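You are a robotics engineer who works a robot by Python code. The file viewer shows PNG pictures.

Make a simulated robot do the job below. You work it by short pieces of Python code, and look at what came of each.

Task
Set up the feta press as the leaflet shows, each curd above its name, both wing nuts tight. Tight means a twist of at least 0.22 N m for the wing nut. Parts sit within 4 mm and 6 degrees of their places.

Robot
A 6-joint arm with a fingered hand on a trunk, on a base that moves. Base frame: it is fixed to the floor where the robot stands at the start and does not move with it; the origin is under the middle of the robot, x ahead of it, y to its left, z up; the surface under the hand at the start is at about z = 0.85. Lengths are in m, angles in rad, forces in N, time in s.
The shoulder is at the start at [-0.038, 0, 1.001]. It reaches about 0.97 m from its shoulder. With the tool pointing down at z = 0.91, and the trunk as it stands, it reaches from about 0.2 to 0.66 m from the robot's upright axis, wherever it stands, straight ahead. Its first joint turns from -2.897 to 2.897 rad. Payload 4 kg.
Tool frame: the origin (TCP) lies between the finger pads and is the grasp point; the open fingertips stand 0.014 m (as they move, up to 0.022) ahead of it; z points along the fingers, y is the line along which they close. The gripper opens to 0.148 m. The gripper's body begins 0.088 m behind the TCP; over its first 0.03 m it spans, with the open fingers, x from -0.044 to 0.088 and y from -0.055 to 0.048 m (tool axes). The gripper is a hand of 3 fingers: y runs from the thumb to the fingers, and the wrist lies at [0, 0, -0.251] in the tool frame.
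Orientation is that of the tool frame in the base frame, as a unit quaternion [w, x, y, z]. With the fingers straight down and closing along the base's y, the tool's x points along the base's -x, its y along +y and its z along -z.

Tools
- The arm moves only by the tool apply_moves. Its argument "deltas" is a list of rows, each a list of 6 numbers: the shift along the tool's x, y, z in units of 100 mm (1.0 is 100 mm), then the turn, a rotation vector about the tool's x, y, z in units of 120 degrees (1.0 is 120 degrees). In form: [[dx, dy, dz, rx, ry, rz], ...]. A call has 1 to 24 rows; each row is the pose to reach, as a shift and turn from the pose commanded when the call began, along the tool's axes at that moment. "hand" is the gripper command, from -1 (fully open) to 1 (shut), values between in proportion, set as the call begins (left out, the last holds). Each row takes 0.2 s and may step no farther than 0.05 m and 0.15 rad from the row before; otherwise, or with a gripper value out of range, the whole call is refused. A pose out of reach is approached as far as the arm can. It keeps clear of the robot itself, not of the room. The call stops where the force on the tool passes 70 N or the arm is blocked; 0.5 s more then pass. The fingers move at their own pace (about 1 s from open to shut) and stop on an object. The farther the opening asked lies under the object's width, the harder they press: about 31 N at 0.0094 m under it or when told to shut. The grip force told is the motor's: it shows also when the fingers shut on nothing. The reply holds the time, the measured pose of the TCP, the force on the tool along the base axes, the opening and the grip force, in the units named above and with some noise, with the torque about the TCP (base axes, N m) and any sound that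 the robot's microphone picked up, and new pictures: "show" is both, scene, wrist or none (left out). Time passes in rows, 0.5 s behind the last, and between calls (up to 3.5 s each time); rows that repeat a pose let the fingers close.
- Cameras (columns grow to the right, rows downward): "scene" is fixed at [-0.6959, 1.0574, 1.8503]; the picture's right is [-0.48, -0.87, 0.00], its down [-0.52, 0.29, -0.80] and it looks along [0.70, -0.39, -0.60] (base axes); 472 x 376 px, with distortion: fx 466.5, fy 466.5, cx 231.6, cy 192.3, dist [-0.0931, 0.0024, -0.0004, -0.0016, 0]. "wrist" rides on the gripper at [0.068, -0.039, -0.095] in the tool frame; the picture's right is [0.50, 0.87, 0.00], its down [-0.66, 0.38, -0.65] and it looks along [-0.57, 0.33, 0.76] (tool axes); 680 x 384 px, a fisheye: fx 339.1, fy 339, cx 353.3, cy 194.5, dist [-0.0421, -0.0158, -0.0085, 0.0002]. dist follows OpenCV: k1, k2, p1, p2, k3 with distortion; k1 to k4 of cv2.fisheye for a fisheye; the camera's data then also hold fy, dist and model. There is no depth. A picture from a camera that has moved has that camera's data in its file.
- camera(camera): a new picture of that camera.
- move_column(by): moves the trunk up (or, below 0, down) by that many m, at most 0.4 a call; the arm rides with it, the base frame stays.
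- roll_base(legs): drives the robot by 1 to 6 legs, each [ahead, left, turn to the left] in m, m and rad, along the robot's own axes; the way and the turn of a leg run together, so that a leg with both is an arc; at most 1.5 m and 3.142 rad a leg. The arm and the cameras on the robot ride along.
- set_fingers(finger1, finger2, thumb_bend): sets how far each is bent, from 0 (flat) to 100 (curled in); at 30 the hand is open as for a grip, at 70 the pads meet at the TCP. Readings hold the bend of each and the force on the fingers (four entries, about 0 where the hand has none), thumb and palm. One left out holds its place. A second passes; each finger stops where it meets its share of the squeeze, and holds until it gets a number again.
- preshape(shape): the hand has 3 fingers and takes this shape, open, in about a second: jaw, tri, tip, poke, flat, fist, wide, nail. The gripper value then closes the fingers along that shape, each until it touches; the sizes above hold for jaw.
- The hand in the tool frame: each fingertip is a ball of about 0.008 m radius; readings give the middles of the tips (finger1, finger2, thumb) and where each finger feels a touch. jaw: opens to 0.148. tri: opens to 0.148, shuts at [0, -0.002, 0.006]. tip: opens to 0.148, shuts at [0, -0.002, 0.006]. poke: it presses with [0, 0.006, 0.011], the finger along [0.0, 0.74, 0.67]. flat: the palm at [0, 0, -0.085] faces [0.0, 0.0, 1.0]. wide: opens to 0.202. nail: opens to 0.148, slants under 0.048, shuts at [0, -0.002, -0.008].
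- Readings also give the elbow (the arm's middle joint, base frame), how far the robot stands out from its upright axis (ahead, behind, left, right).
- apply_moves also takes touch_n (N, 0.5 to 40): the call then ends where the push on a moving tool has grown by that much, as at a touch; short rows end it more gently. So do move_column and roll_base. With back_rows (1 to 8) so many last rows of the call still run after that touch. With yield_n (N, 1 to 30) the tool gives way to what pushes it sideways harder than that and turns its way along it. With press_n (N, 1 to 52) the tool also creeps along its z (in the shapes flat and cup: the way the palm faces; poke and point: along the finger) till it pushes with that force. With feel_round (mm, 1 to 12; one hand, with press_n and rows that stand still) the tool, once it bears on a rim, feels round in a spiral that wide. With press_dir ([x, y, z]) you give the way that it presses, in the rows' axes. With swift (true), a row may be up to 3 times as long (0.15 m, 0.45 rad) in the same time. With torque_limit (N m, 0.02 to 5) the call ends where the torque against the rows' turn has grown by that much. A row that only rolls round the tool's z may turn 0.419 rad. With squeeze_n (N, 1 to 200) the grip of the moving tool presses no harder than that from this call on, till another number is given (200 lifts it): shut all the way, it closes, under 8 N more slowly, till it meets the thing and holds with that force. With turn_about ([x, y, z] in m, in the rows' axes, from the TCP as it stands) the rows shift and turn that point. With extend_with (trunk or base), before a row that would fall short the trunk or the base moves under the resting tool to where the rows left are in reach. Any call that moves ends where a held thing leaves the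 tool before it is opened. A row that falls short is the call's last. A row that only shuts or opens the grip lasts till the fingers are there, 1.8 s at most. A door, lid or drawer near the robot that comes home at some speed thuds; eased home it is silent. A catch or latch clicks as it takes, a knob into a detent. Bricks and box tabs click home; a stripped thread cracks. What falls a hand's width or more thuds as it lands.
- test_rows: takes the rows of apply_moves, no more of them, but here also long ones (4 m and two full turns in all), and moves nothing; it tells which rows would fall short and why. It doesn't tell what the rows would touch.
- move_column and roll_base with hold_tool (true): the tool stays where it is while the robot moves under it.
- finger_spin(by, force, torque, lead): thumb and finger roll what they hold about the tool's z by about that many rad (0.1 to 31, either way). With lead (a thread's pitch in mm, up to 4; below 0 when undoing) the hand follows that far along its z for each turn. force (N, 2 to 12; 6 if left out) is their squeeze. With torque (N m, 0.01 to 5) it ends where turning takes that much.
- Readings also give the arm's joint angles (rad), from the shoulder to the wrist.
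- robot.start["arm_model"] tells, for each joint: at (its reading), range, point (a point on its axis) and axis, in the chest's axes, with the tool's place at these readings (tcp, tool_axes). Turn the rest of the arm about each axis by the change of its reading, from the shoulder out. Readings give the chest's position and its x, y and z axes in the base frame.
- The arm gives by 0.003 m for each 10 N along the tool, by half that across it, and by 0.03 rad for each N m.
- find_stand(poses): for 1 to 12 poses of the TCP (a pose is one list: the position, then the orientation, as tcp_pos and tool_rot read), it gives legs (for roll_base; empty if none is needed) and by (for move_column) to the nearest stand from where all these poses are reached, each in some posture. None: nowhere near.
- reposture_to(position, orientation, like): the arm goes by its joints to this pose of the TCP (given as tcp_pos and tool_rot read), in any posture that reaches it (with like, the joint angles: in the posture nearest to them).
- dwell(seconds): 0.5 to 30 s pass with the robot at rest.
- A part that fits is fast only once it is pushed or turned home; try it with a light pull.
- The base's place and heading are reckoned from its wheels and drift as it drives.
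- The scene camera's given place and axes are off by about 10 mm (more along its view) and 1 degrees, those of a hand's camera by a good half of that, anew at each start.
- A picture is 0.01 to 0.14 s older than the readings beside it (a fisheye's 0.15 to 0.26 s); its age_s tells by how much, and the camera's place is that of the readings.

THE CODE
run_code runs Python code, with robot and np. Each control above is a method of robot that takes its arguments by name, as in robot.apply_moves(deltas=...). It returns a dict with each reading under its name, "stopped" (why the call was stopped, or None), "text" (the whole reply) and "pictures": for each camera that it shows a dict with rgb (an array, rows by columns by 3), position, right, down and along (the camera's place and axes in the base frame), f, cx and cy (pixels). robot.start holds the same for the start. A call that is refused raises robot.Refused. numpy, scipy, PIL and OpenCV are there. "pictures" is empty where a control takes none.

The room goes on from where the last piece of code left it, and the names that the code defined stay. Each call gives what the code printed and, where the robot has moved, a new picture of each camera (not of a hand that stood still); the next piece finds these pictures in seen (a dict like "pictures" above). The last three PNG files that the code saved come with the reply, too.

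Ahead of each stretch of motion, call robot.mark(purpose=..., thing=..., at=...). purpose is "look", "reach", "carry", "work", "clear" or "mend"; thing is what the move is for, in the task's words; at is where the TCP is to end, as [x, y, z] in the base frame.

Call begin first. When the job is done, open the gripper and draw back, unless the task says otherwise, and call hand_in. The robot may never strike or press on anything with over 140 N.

Request:
begin()

```text
The code runs in /workdir/runs/start0.
t: 0.0
tcp_pos: [0.2393, 0.3474, 1.1734]
tool_rot: [0.0, 0.001, 1.0, 0.0]
wrist_force: [0.5, -0.5, -1.0]
moment: [0.0, 0.01, -0.02]
width: 0.148
finger_force: 0.0
shape: jaw
bend: [30.0, 30.0, 30.0]
finger forces: [0.0, 0.0, 0.0, 0.0, 0.0, 0.1]
fingertips: [[0.0714, 0.0411, 0.0064], [-0.0708, 0.0413, 0.0062], [-0.0005, -0.082, 0.0061]]
joint angles: [-1.072, 0.065, 0.0, 1.33, -0.173, 1.649, -0.522]
elbow: [0.0642, 0.0577, 1.3583]
trunk travel left (down, up): [-0.15, 0.167]
robot x, y, heading: [-0.0004, -0.002, -0.001]
stands out: [0.323, 0.316, 0.4, 0.26]
chest position: [-0.0659, 0.0005, 1.0051]
chest axes: [[0.9806, 0.0, -0.196], [0.0, 1.0, 0.0], [0.196, 0.0, 0.9806]]
at 0 s; pictures: scene, wrist
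```

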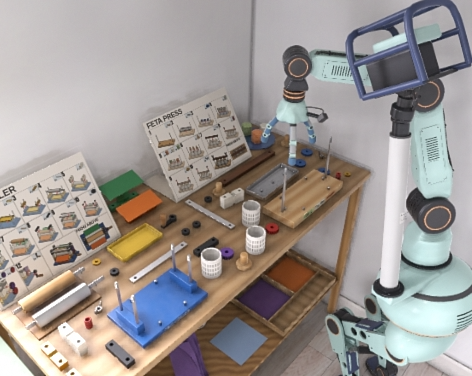

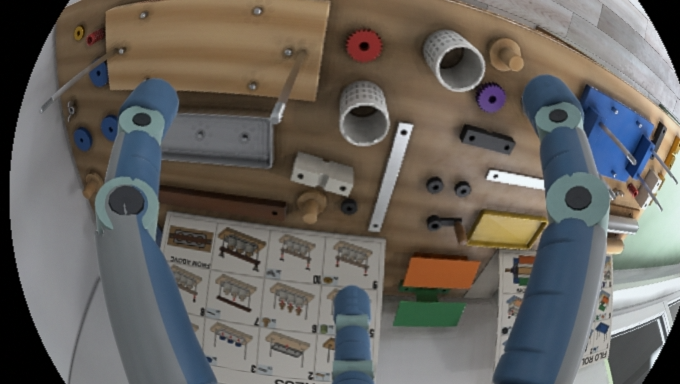

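```python
from PIL import Image
import cv2, os
print(robot.start.keys())
print(robot.start['text'])
print(robot.start['arm_model'])
for k,p in robot.start['pictures'].items():
    print(k,{a:(b if a!='rgb' else b.shape) for a,b in p.items()})
def save(rgb,name,scale=2,box=None,rot=0):
    im=Image.fromarray(np.asarray(rgb).astype(np.uint8))
    if box: im=im.crop(box)
    im=im.resize((int(im.width*scale),int(im.height*scale)),Image.LANCZOS)
    if rot: im=im.rotate(rot,expand=True)
    im.save(name)
P=robot.start['pictures']
save(P['scene']['rgb'],'s.png',3)
save(P['wrist']['rgb'],'w.png',2.5,rot=180)
print(os.getcwd())
```

```text
dict_keys(['stopped', 'text', 't', 'tcp_pos', 'tool_rot', 'wrist_force', 'moment', 'width', 'finger_force', 'shape', 'bend', 'finger forces', 'fingertips', 'joint angles', 'elbow', 'trunk travel left (down, up)', 'robot x, y, heading', 'stands out', 'chest position', 'chest axes', 'pictures', 'arm_model'])
t: 0.0
tcp_pos: [0.2393, 0.3474, 1.1734]
tool_rot: [0.0, 0.001, 1.0, 0.0]
wrist_force: [0.5, -0.5, -1.0]
moment: [0.0, 0.01, -0.02]
width: 0.148
finger_force: 0.0
shape: jaw
bend: [30.0, 30.0, 30.0]
finger forces: [0.0, 0.0, 0.0, 0.0, 0.0, 0.1]
fingertips: [[0.0714, 0.0411, 0.0064], [-0.0708, 0.0413, 0.0062], [-0.0005, -0.082, 0.0061]]
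joint angles: [-1.072, 0.065, 0.0, 1.33, -0.173, 1.649, -0.522]
elbow: [0.0642, 0.0577, 1.3583]
trunk travel left (down, up): [-0.15, 0.167]
robot x, y, heading: [-0.0004, -0.002, -0.001]
stands out: [0.323, 0.316, 0.4, 0.26]
chest position: [-0.0659, 0.0005, 1.0051]
chest axes: [[0.9806, 0.0, -0.196], [0.0, 1.0, 0.0], [0.196, 0.0, 0.9806]]
{'at': [-1.07163, 0.06458, 0.0, 1.33012, -0.17366, 1.64969, -0.5215], 'range': [[-2.86234, 2.86234], [-1.46608, 2.05949], [0.0, 0.0], [0.03491, 2.56563], [-2.86234, 2.86234], [-2.00713, 2.00713], [-3.00197, 3.00197]], 'point': [[0.03, 0.0, -0.1675], [0.03, 0.0, 0.0], [0.0335, 0.0064, 0.1121], [0.0597, 0.0545, 0.3712], [0.1086, 0.1443, 0.428], [0.2194, 0.3474, 0.4692], [0.2331, 0.3474, 0.4005]], 'axis': [[0.0, 0.0, -1.0], [-0.878, 0.4786, 0.0], [0.0, 0.0, 0.0], [-0.878, 0.4786, 0.0], [0.4712, 0.8644, 0.1753], [-0.8503, 0.498, -0.1701], [0.1964, 0.0005, -0.9805]], 'slides': [False, False, False, False, False, False, False], 'tcp': [0.2686, 0.3475, 0.2234], 'tool_axes': [[-0.9805, -0.0002, -0.1964], [-0.0003, 1.0, 0.0005], [0.1964, 0.0005, -0.9805]]}
scene {'position': array([-0.6959,  1.0574,  1.8503]), 'right': array([-0.4847, -0.8747,  0.    ]), 'down': array([-0.5235,  0.2901, -0.8011]), 'along': array([ 0.7007, -0.3883, -0.5985]), 'f': 466.5, 'cx': 231.6, 'cy': 192.3, 'fy': 466.5, 'dist': array([-0.0931,  0.0024, -0.0004, -0.0016,  0.    ]), 'model': 'radial', 'age_s': 0.054, 'rgb': (376, 472, 3)}
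wrist {'position': array([0.1745, 0.3098, 1.2675]), 'right': array([-5.001e-01,  8.660e-01,  5.000e-04]), 'down': array([0.6559, 0.3785, 0.6532]), 'along': array([ 0.5655,  0.3269, -0.7573]), 'f': 339.1, 'cx': 353.3, 'cy': 194.5, 'fy': 339.0, 'dist': array([-0.0421, -0.0158, -0.0085,  0.0002]), 'model': 'fisheye', 'age_s': 0.199, 'rgb': (384, 680, 3)}
/workdir/runs/start0
at 0 s; pictures: s.png, w.png
```

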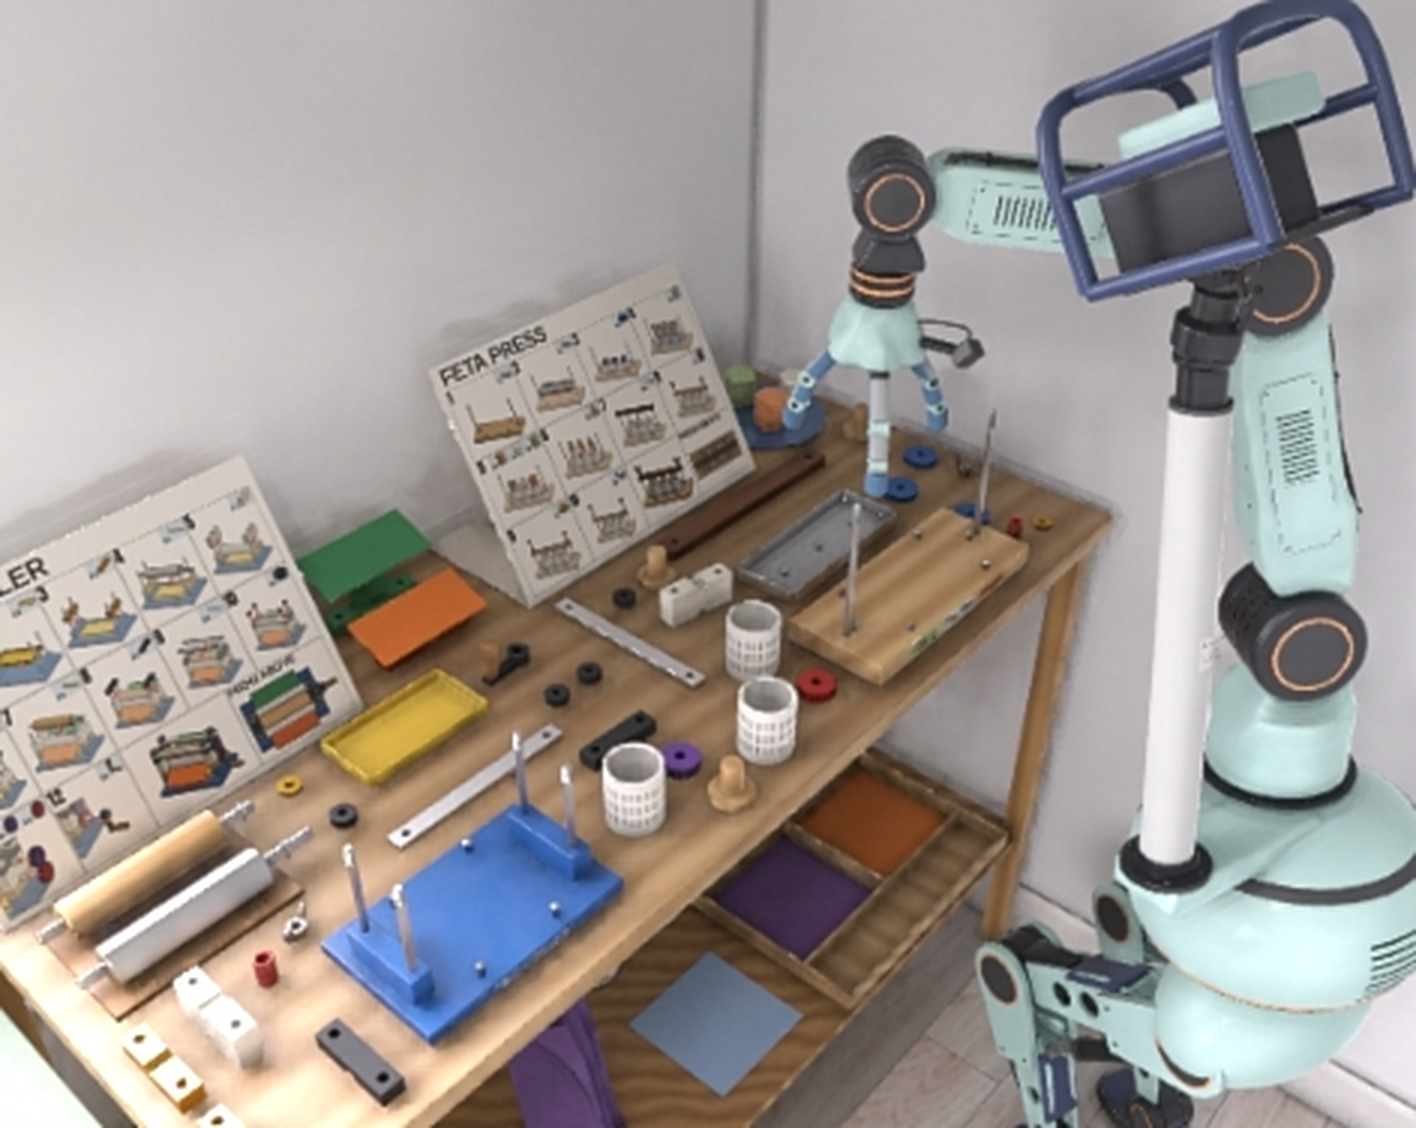

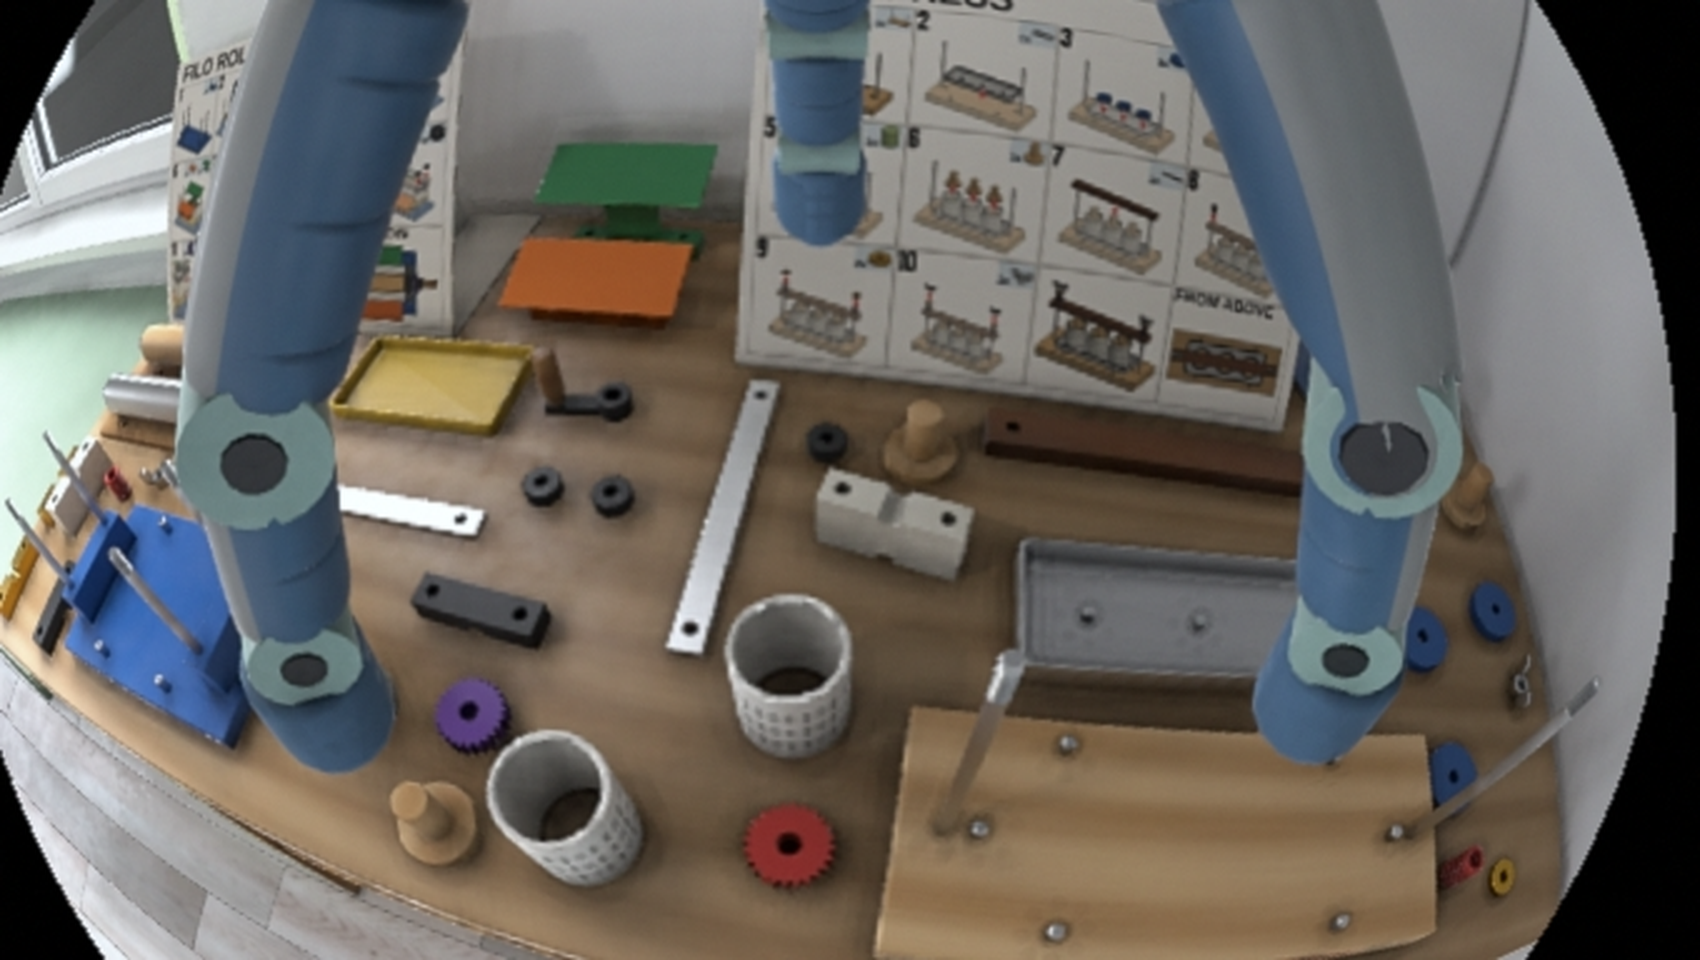

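```python
from scipy.spatial.transform import Rotation as Rot
def avg(cam,n=6):
    ps=[robot.camera(camera=cam)['pictures'][cam] for _ in range(n)]
    p=dict(ps[-1]); p['rgb']=np.mean([q['rgb'].astype(float) for q in ps],0)
    for k in ['position','right','down','along']:
        p[k]=np.mean([q[k] for q in ps],0)
    return p
def proj(p,X):
    X=np.atleast_2d(np.asarray(X,float))-p['position']
    x=X@p['right'];y=X@p['down'];z=X@p['along']
    d=p['dist']
    if p['model']=='fisheye':
        r=np.hypot(x,y);th=np.arctan2(r,z)
        td=th*(1+d[0]*th**2+d[1]*th**4+d[2]*th**6+d[3]*th**8)
        s=td/np.maximum(r,1e-12)
        u=x*s;v=y*s
    else:
        a=x/z;b=y/z;r2=a*a+b*b
        k=1+d[0]*r2+d[1]*r2*r2+d[4]*r2**3
        u=a*k+2*d[2]*a*b+d[3]*(r2+2*a*a); v=b*k+d[2]*(r2+2*b*b)+2*d[3]*a*b
    return np.stack([u*p['f']+p['cx'],v*p['fy']+p['cy']],-1)
def ray(p,uv):
    uv=np.atleast_2d(np.asarray(uv,float))
    u=(uv[:,0]-p['cx'])/p['f'];v=(uv[:,1]-p['cy'])/p['fy'];d=p['dist']
    if p['model']=='fisheye':
        td=np.hypot(u,v);th=td.copy()
        for _ in range(30):
            th=td/(1+d[0]*th**2+d[1]*th**4+d[2]*th**6+d[3]*th**8)
        s=np.sin(th)/np.maximum(td,1e-12)
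        c=np.stack([u*s,v*s,np.cos(th)],-1)
    else:
        a,b=u.copy(),v.copy()
        for _ in range(30):
            r2=a*a+b*b;k=1+d[0]*r2+d[1]*r2*r2+d[4]*r2**3
            a,b=(u-2*d[2]*a*b-d[3]*(r2+2*a*a))/k,(v-d[2]*(r2+2*b*b)-2*d[3]*a*b)/k
        c=np.stack([a,b,np.ones_like(a)],-1);c/=np.linalg.norm(c,axis=1,keepdims=True)
    return c@np.stack([p['right'],p['down'],p['along']])
def onz(p,uv,z):
    r=ray(p,uv);t=(z-p['position'][2])/r[:,2]
    return p['position']+r*t[:,None]
def tri(obs):
    A=np.zeros((3,3));b=np.zeros(3)
    for p,uv in obs:
        r=ray(p,uv)[0];M=np.eye(3)-np.outer(r,r);A+=M;b+=M@p['position']
    X=np.linalg.solve(A,b)
    return X,[np.round(proj(p,X)[0]-np.array(uv),1) for p,uv in obs]
np.set_printoptions(precision=4,suppress=True,linewidth=150)
S0=avg('scene',8);W0=avg('wrist',8)
save(S0['rgb'],'s1.png',10,box=(135,80,265,210))
save(S0['rgb'],'s2.png',8,box=(200,110,380,260))
save(W0['rgb'],'w1.png',6,box=(150,200,400,384),rot=180)
print(robot.camera(camera='wrist')['text'])
```

```text
taken
at 0 s; pictures: s1.png, s2.png, w1.png
```

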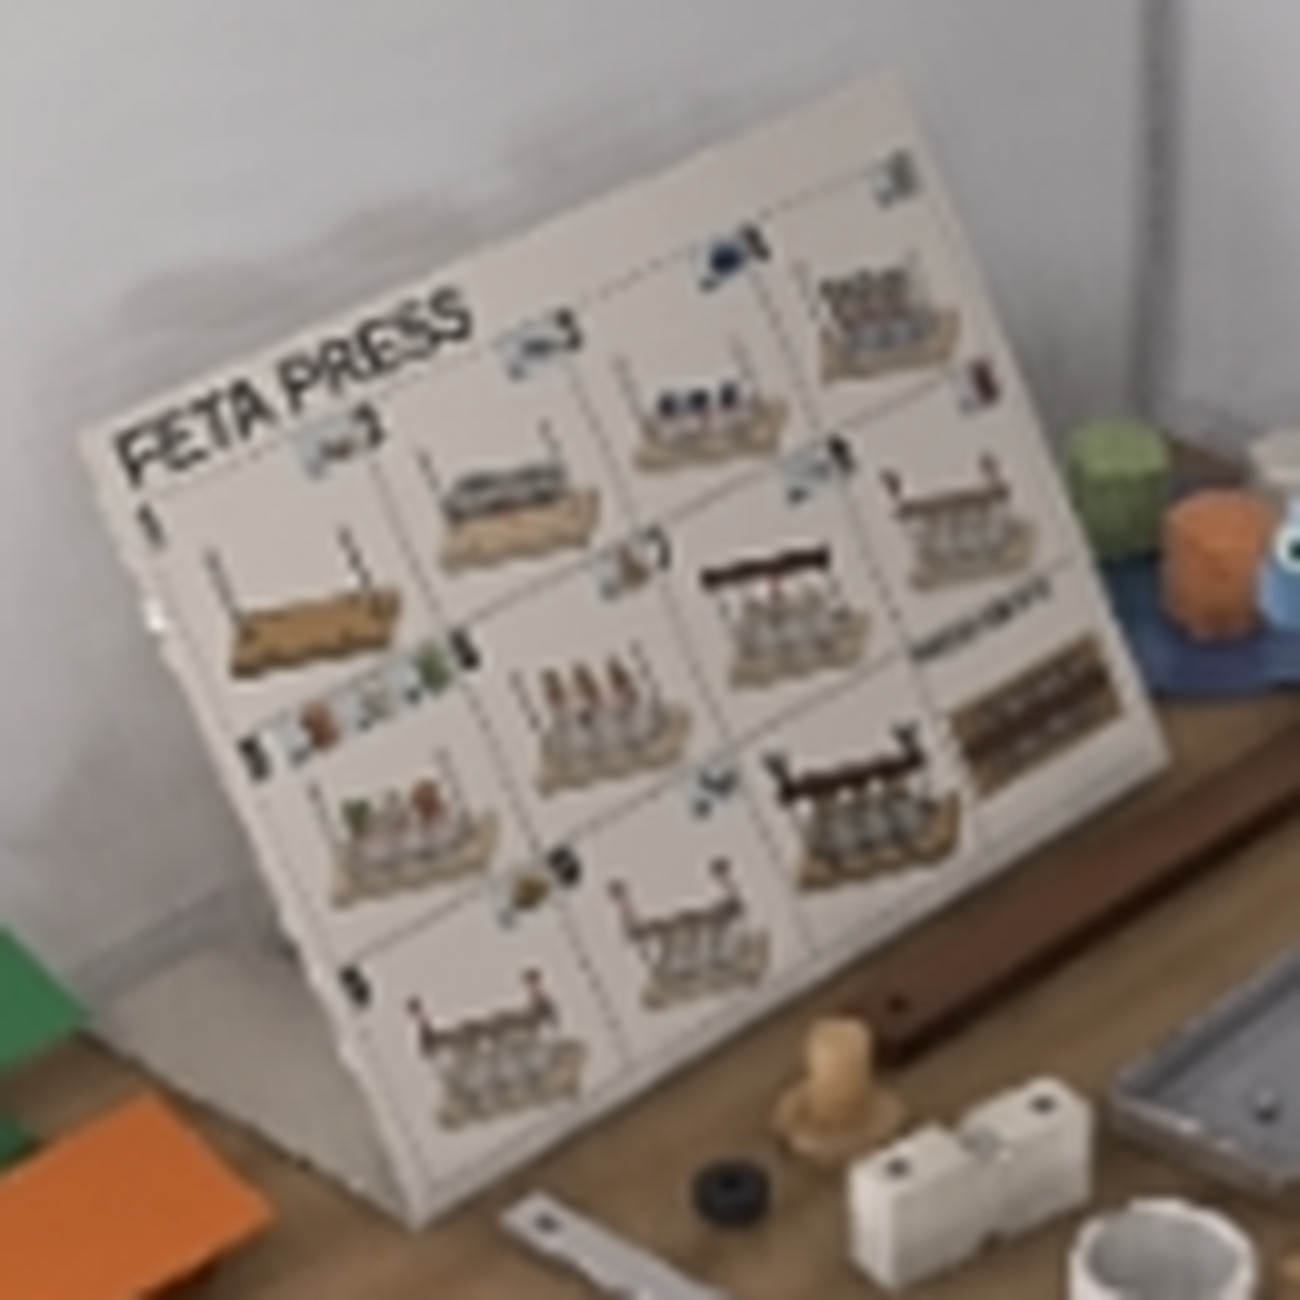

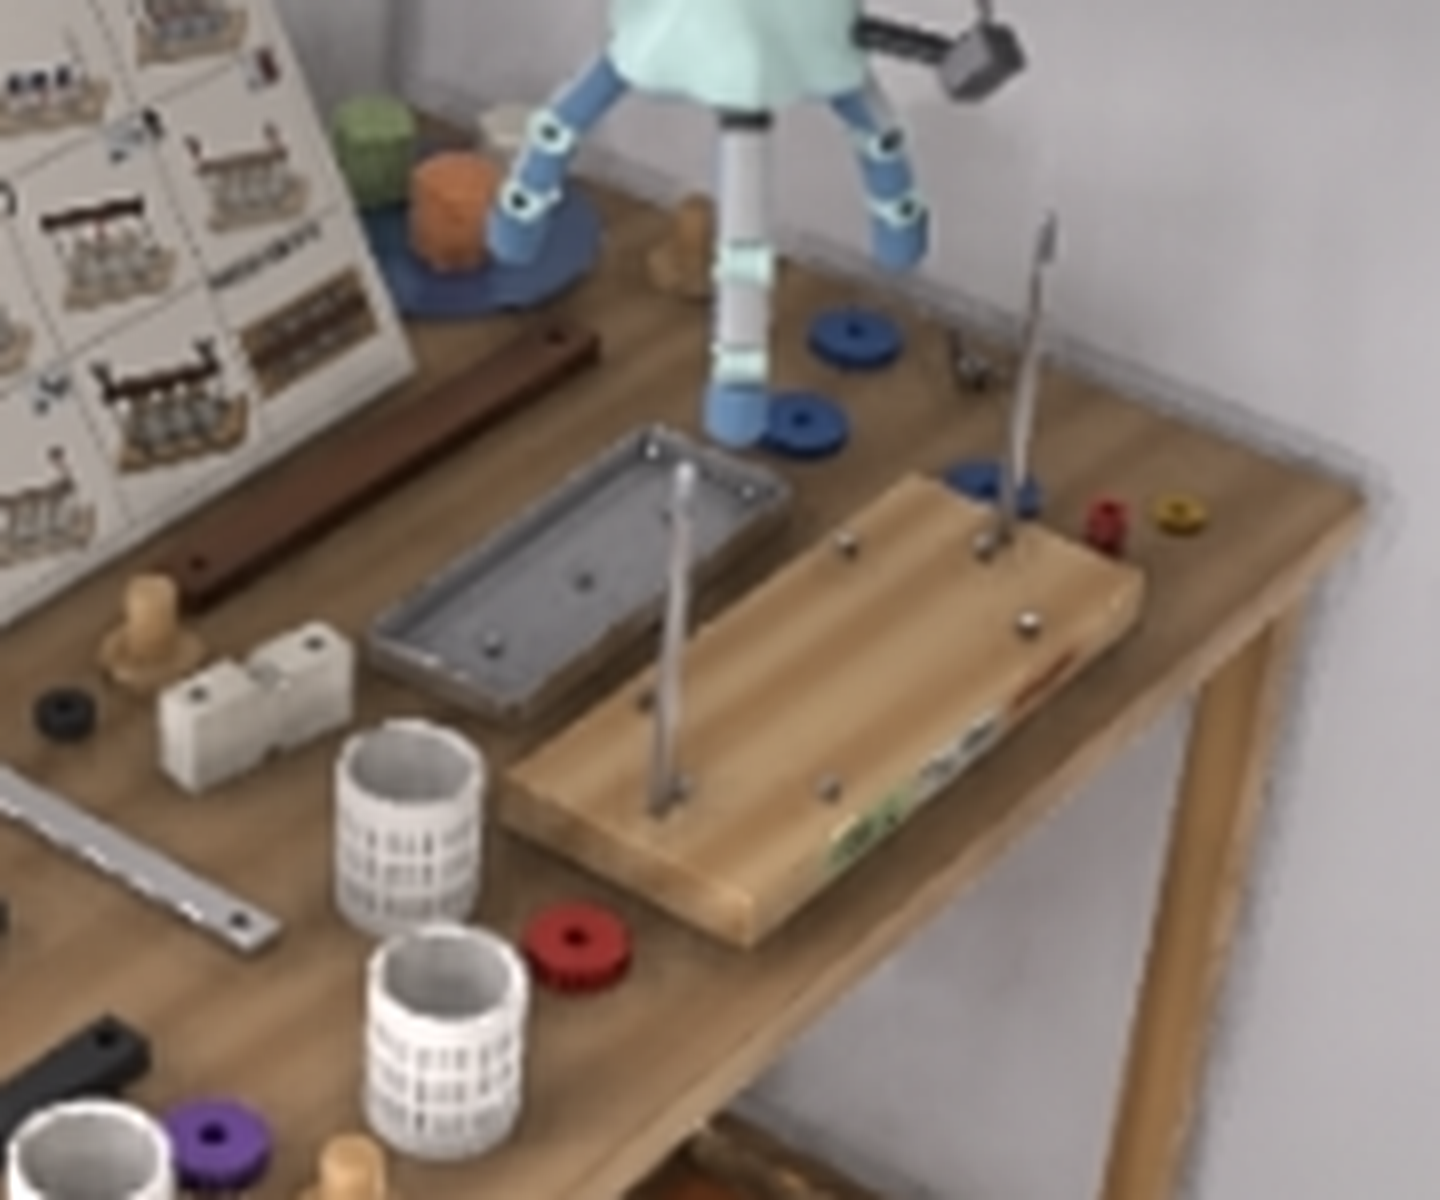

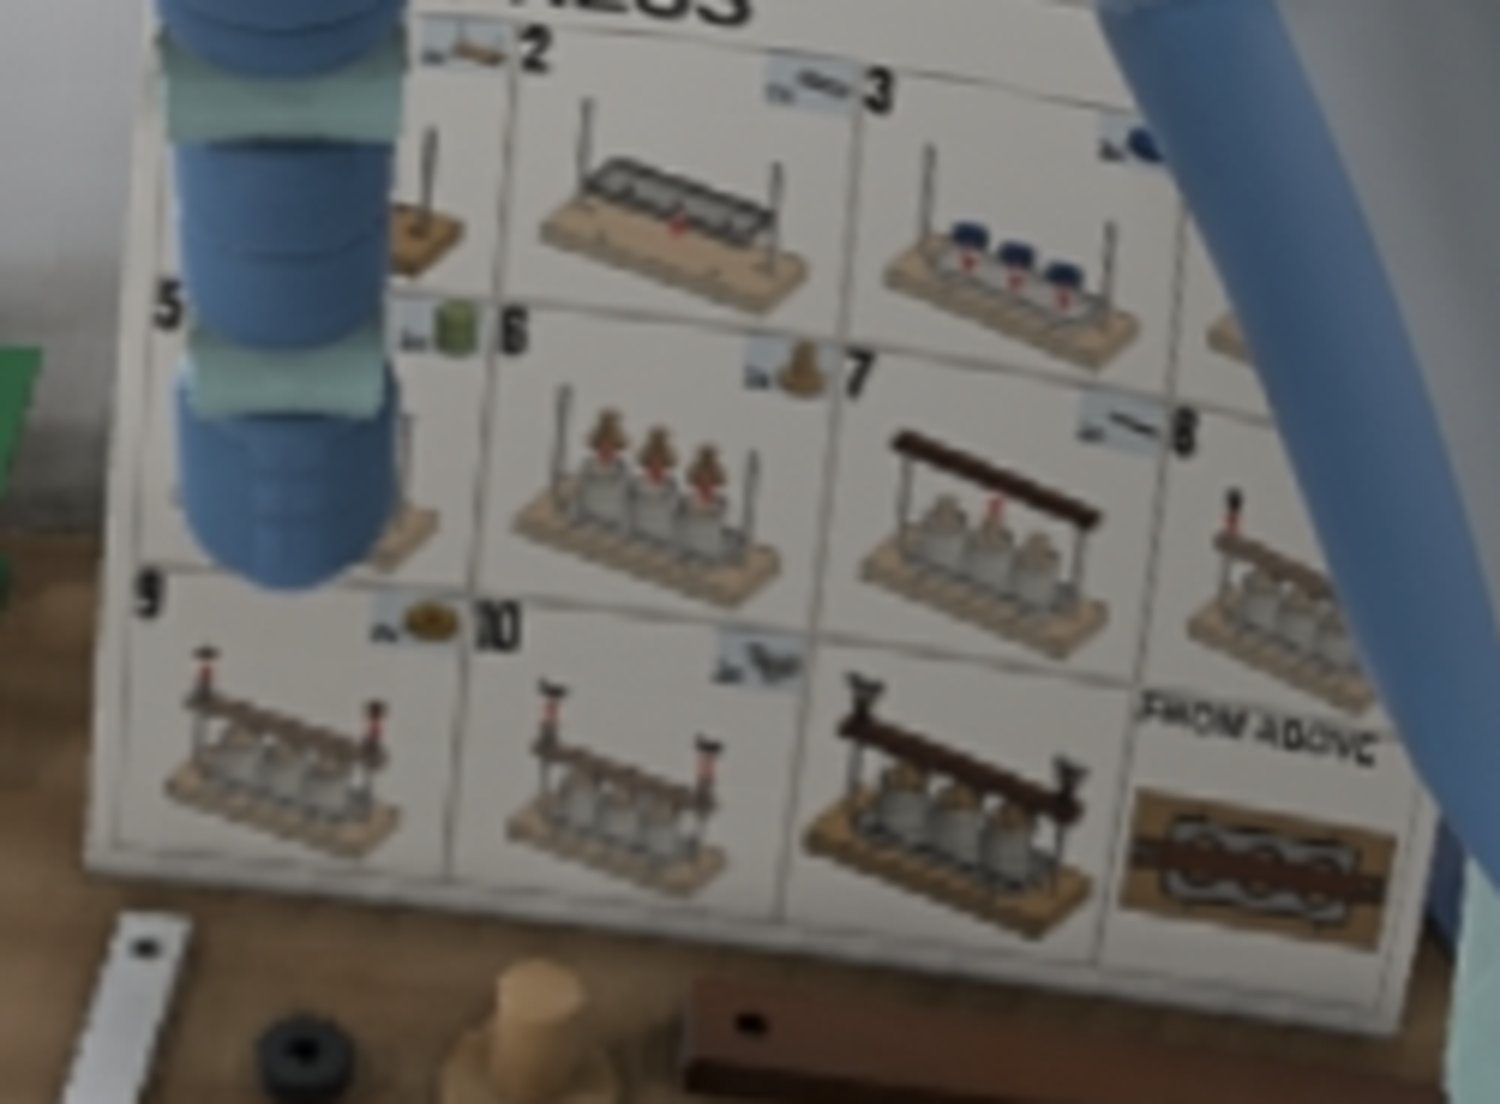

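```python
from PIL import ImageDraw
def ortho(p,x0,x1,y0,y1,z,res=0.001,name=None,grid=0.05,gain=1.0):
    # picture: up=+x, left=+y
    ys=np.arange(y1,y0,-res);xs=np.arange(x1,x0,-res)
    Y,X=np.meshgrid(ys,xs)
    uv=proj(p,np.stack([X.ravel(),Y.ravel(),np.full(X.size,z)],-1)).reshape(*X.shape,2).astype(np.float32)
    im=cv2.remap(p['rgb'].astype(np.float32),uv[...,0],uv[...,1],cv2.INTER_CUBIC)
    im=np.clip(im*gain,0,255).astype(np.uint8)
    if name:
        I=Image.fromarray(im);d=ImageDraw.Draw(I,'RGBA')
        if grid:
            for x in np.arange(np.ceil(x0/grid)*grid,x1,grid):
                r=(x1-x)/res;d.line([(0,r),(I.width,r)],fill=(0,255,255,70));d.text((2,r),f'{x:.3f}',fill=(255,255,0))
            for y in np.arange(np.ceil(y0/grid)*grid,y1,grid):
                c=(y1-y)/res;d.line([(c,0),(c,I.height)],fill=(0,255,255,70));d.text((c+2,2),f'{y:.3f}',fill=(255,255,0))
        I.save(name)
    return im
ortho(S0,0.05,0.85,-0.35,1.2,0.85,0.001,'o1.png')
ortho(W0,0.05,0.85,-0.35,1.2,0.85,0.001,'o2.png',gain=1.3)
save(S0['rgb'],'s2.png',7,box=(0,220,220,376))
```

```text
at 0 s; pictures: o1.png, o2.png, s2.png
```

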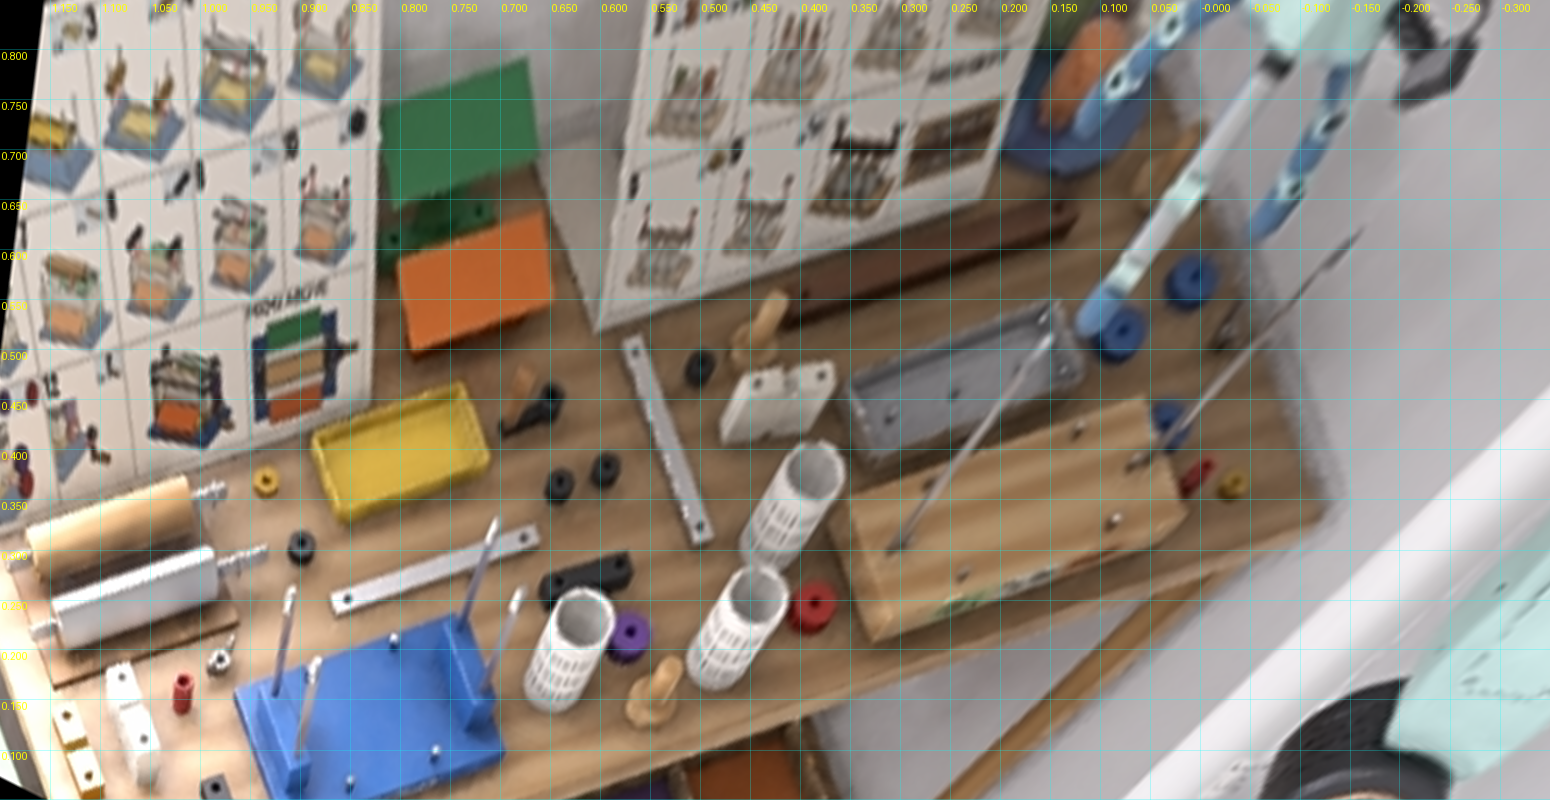

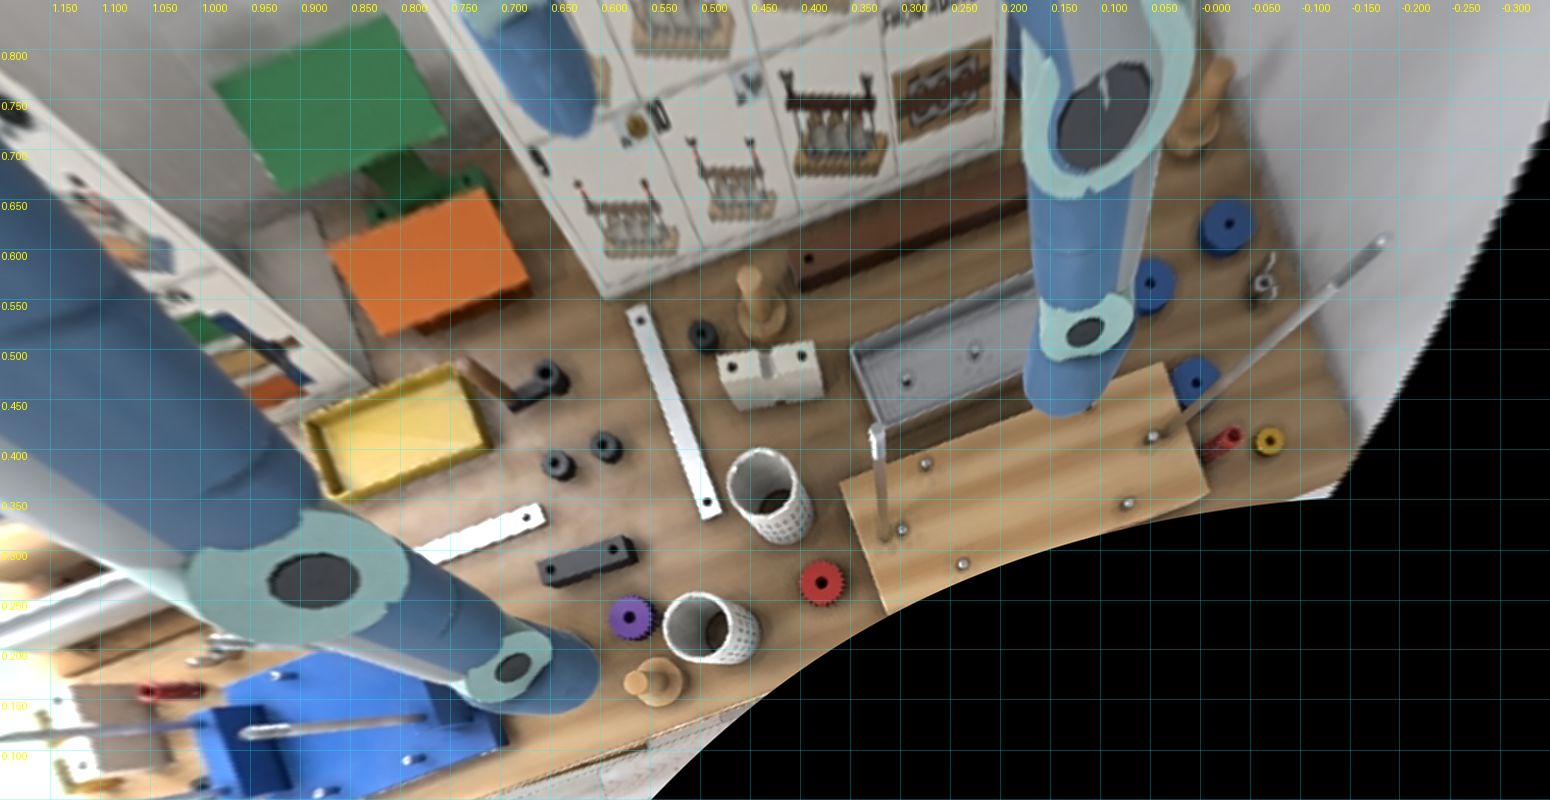

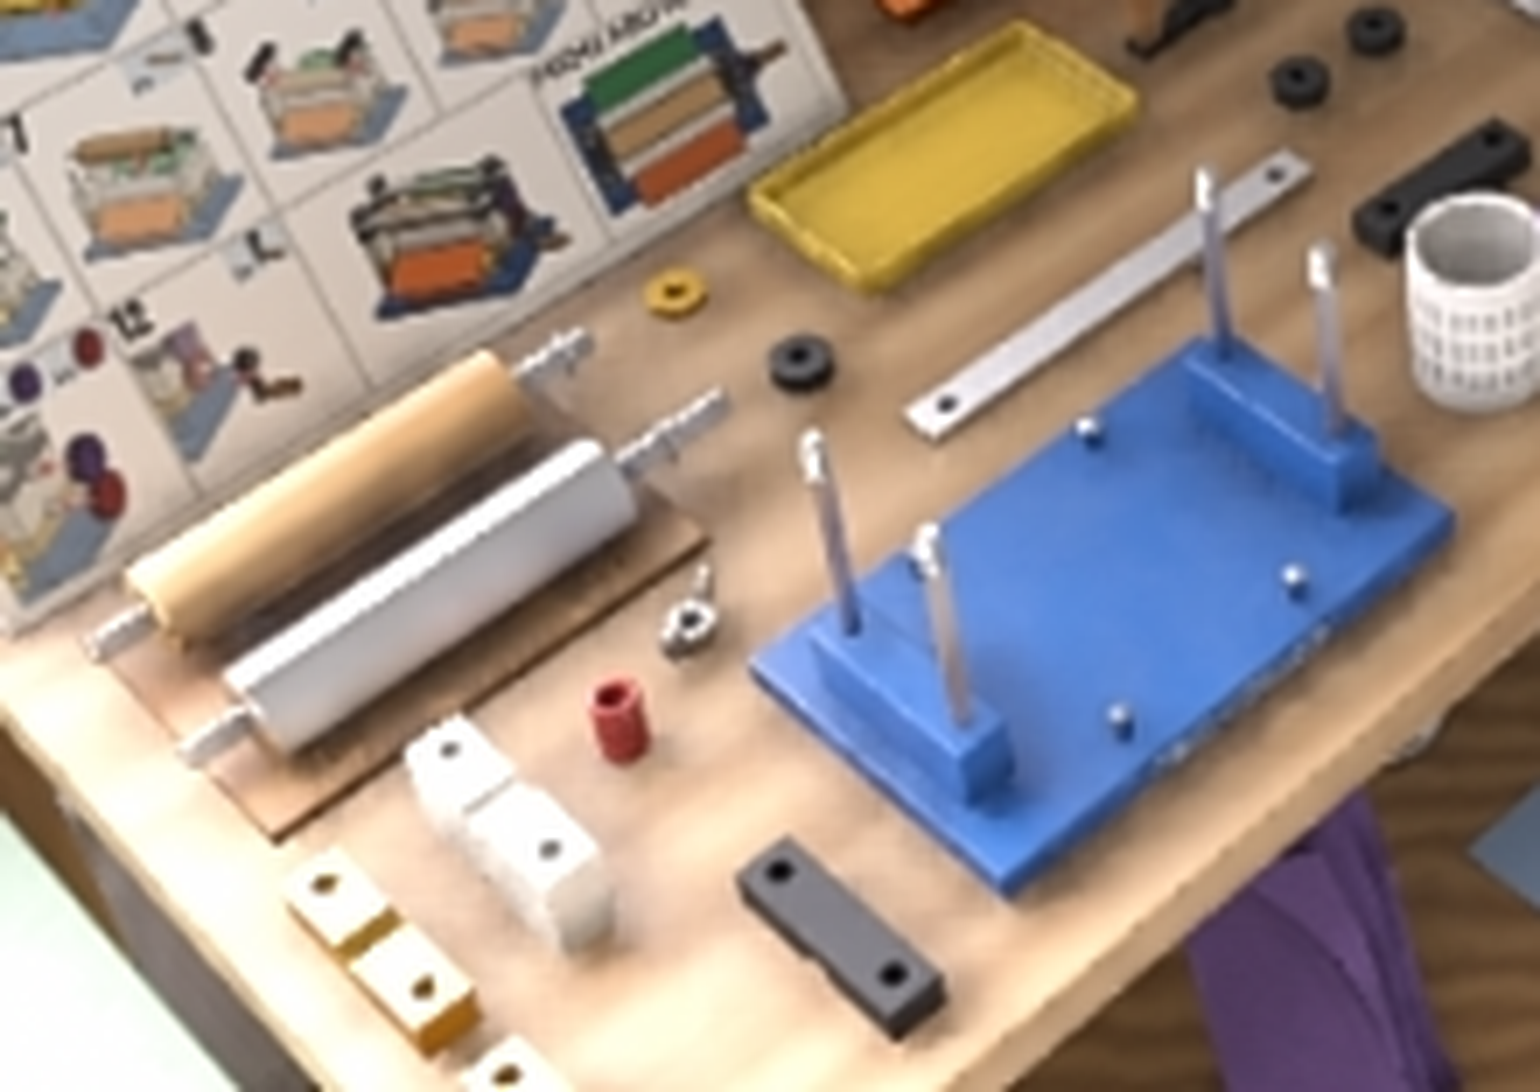

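```python
def zoom(p,box,s,name,gain=1.0,step=10,pts=None,gamma=1.0,lines=None):
    x0,y0,x1,y1=[int(round(b)) for b in box]
    rgb=np.clip(255*(np.clip(p['rgb']*gain,0,255)/255.)**gamma,0,255).astype(np.uint8)
    I=Image.fromarray(rgb).crop((x0,y0,x1,y1)).resize((int((x1-x0)*s),int((y1-y0)*s)),Image.BICUBIC)
    d=ImageDraw.Draw(I,'RGBA')
    f=lambda u,v:((u-x0+.5)*s,(v-y0+.5)*s)
    if step:
        for u in range(int(np.ceil(x0/step)*step),x1,step):
            d.text((f(u,0)[0]-8,2),str(u),fill=(255,255,0))
            for v in range(int(np.ceil(y0/step)*step),y1,step):
                a,b=f(u,v);d.ellipse([a-1,b-1,a+1,b+1],fill=(0,255,255,200))
        for v in range(int(np.ceil(y0/step)*step),y1,step): d.text((2,f(0,v)[1]-5),str(v),fill=(255,255,0))
    if pts is not None:
        for u,v in pts:
            a,b=f(u,v);d.line([a-5,b,a+5,b],fill=(255,0,255));d.line([a,b-5,a,b+5],fill=(255,0,255))
    if lines is not None:
        for L in lines:
            d.line([f(u,v) for u,v in L],fill=(0,255,0,200))
    if name: I.save(name)
    return I
zoom(W0,(40,0,340,230),5,'a.png',gain=1.3)
zoom(W0,(330,0,680,260),4.5,'b.png',gain=1.1)
zoom(S0,(170,120,380,285),7,'c.png',gain=1.1)
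```

```text
at 0 s; pictures: a.png, b.png, c.png
```

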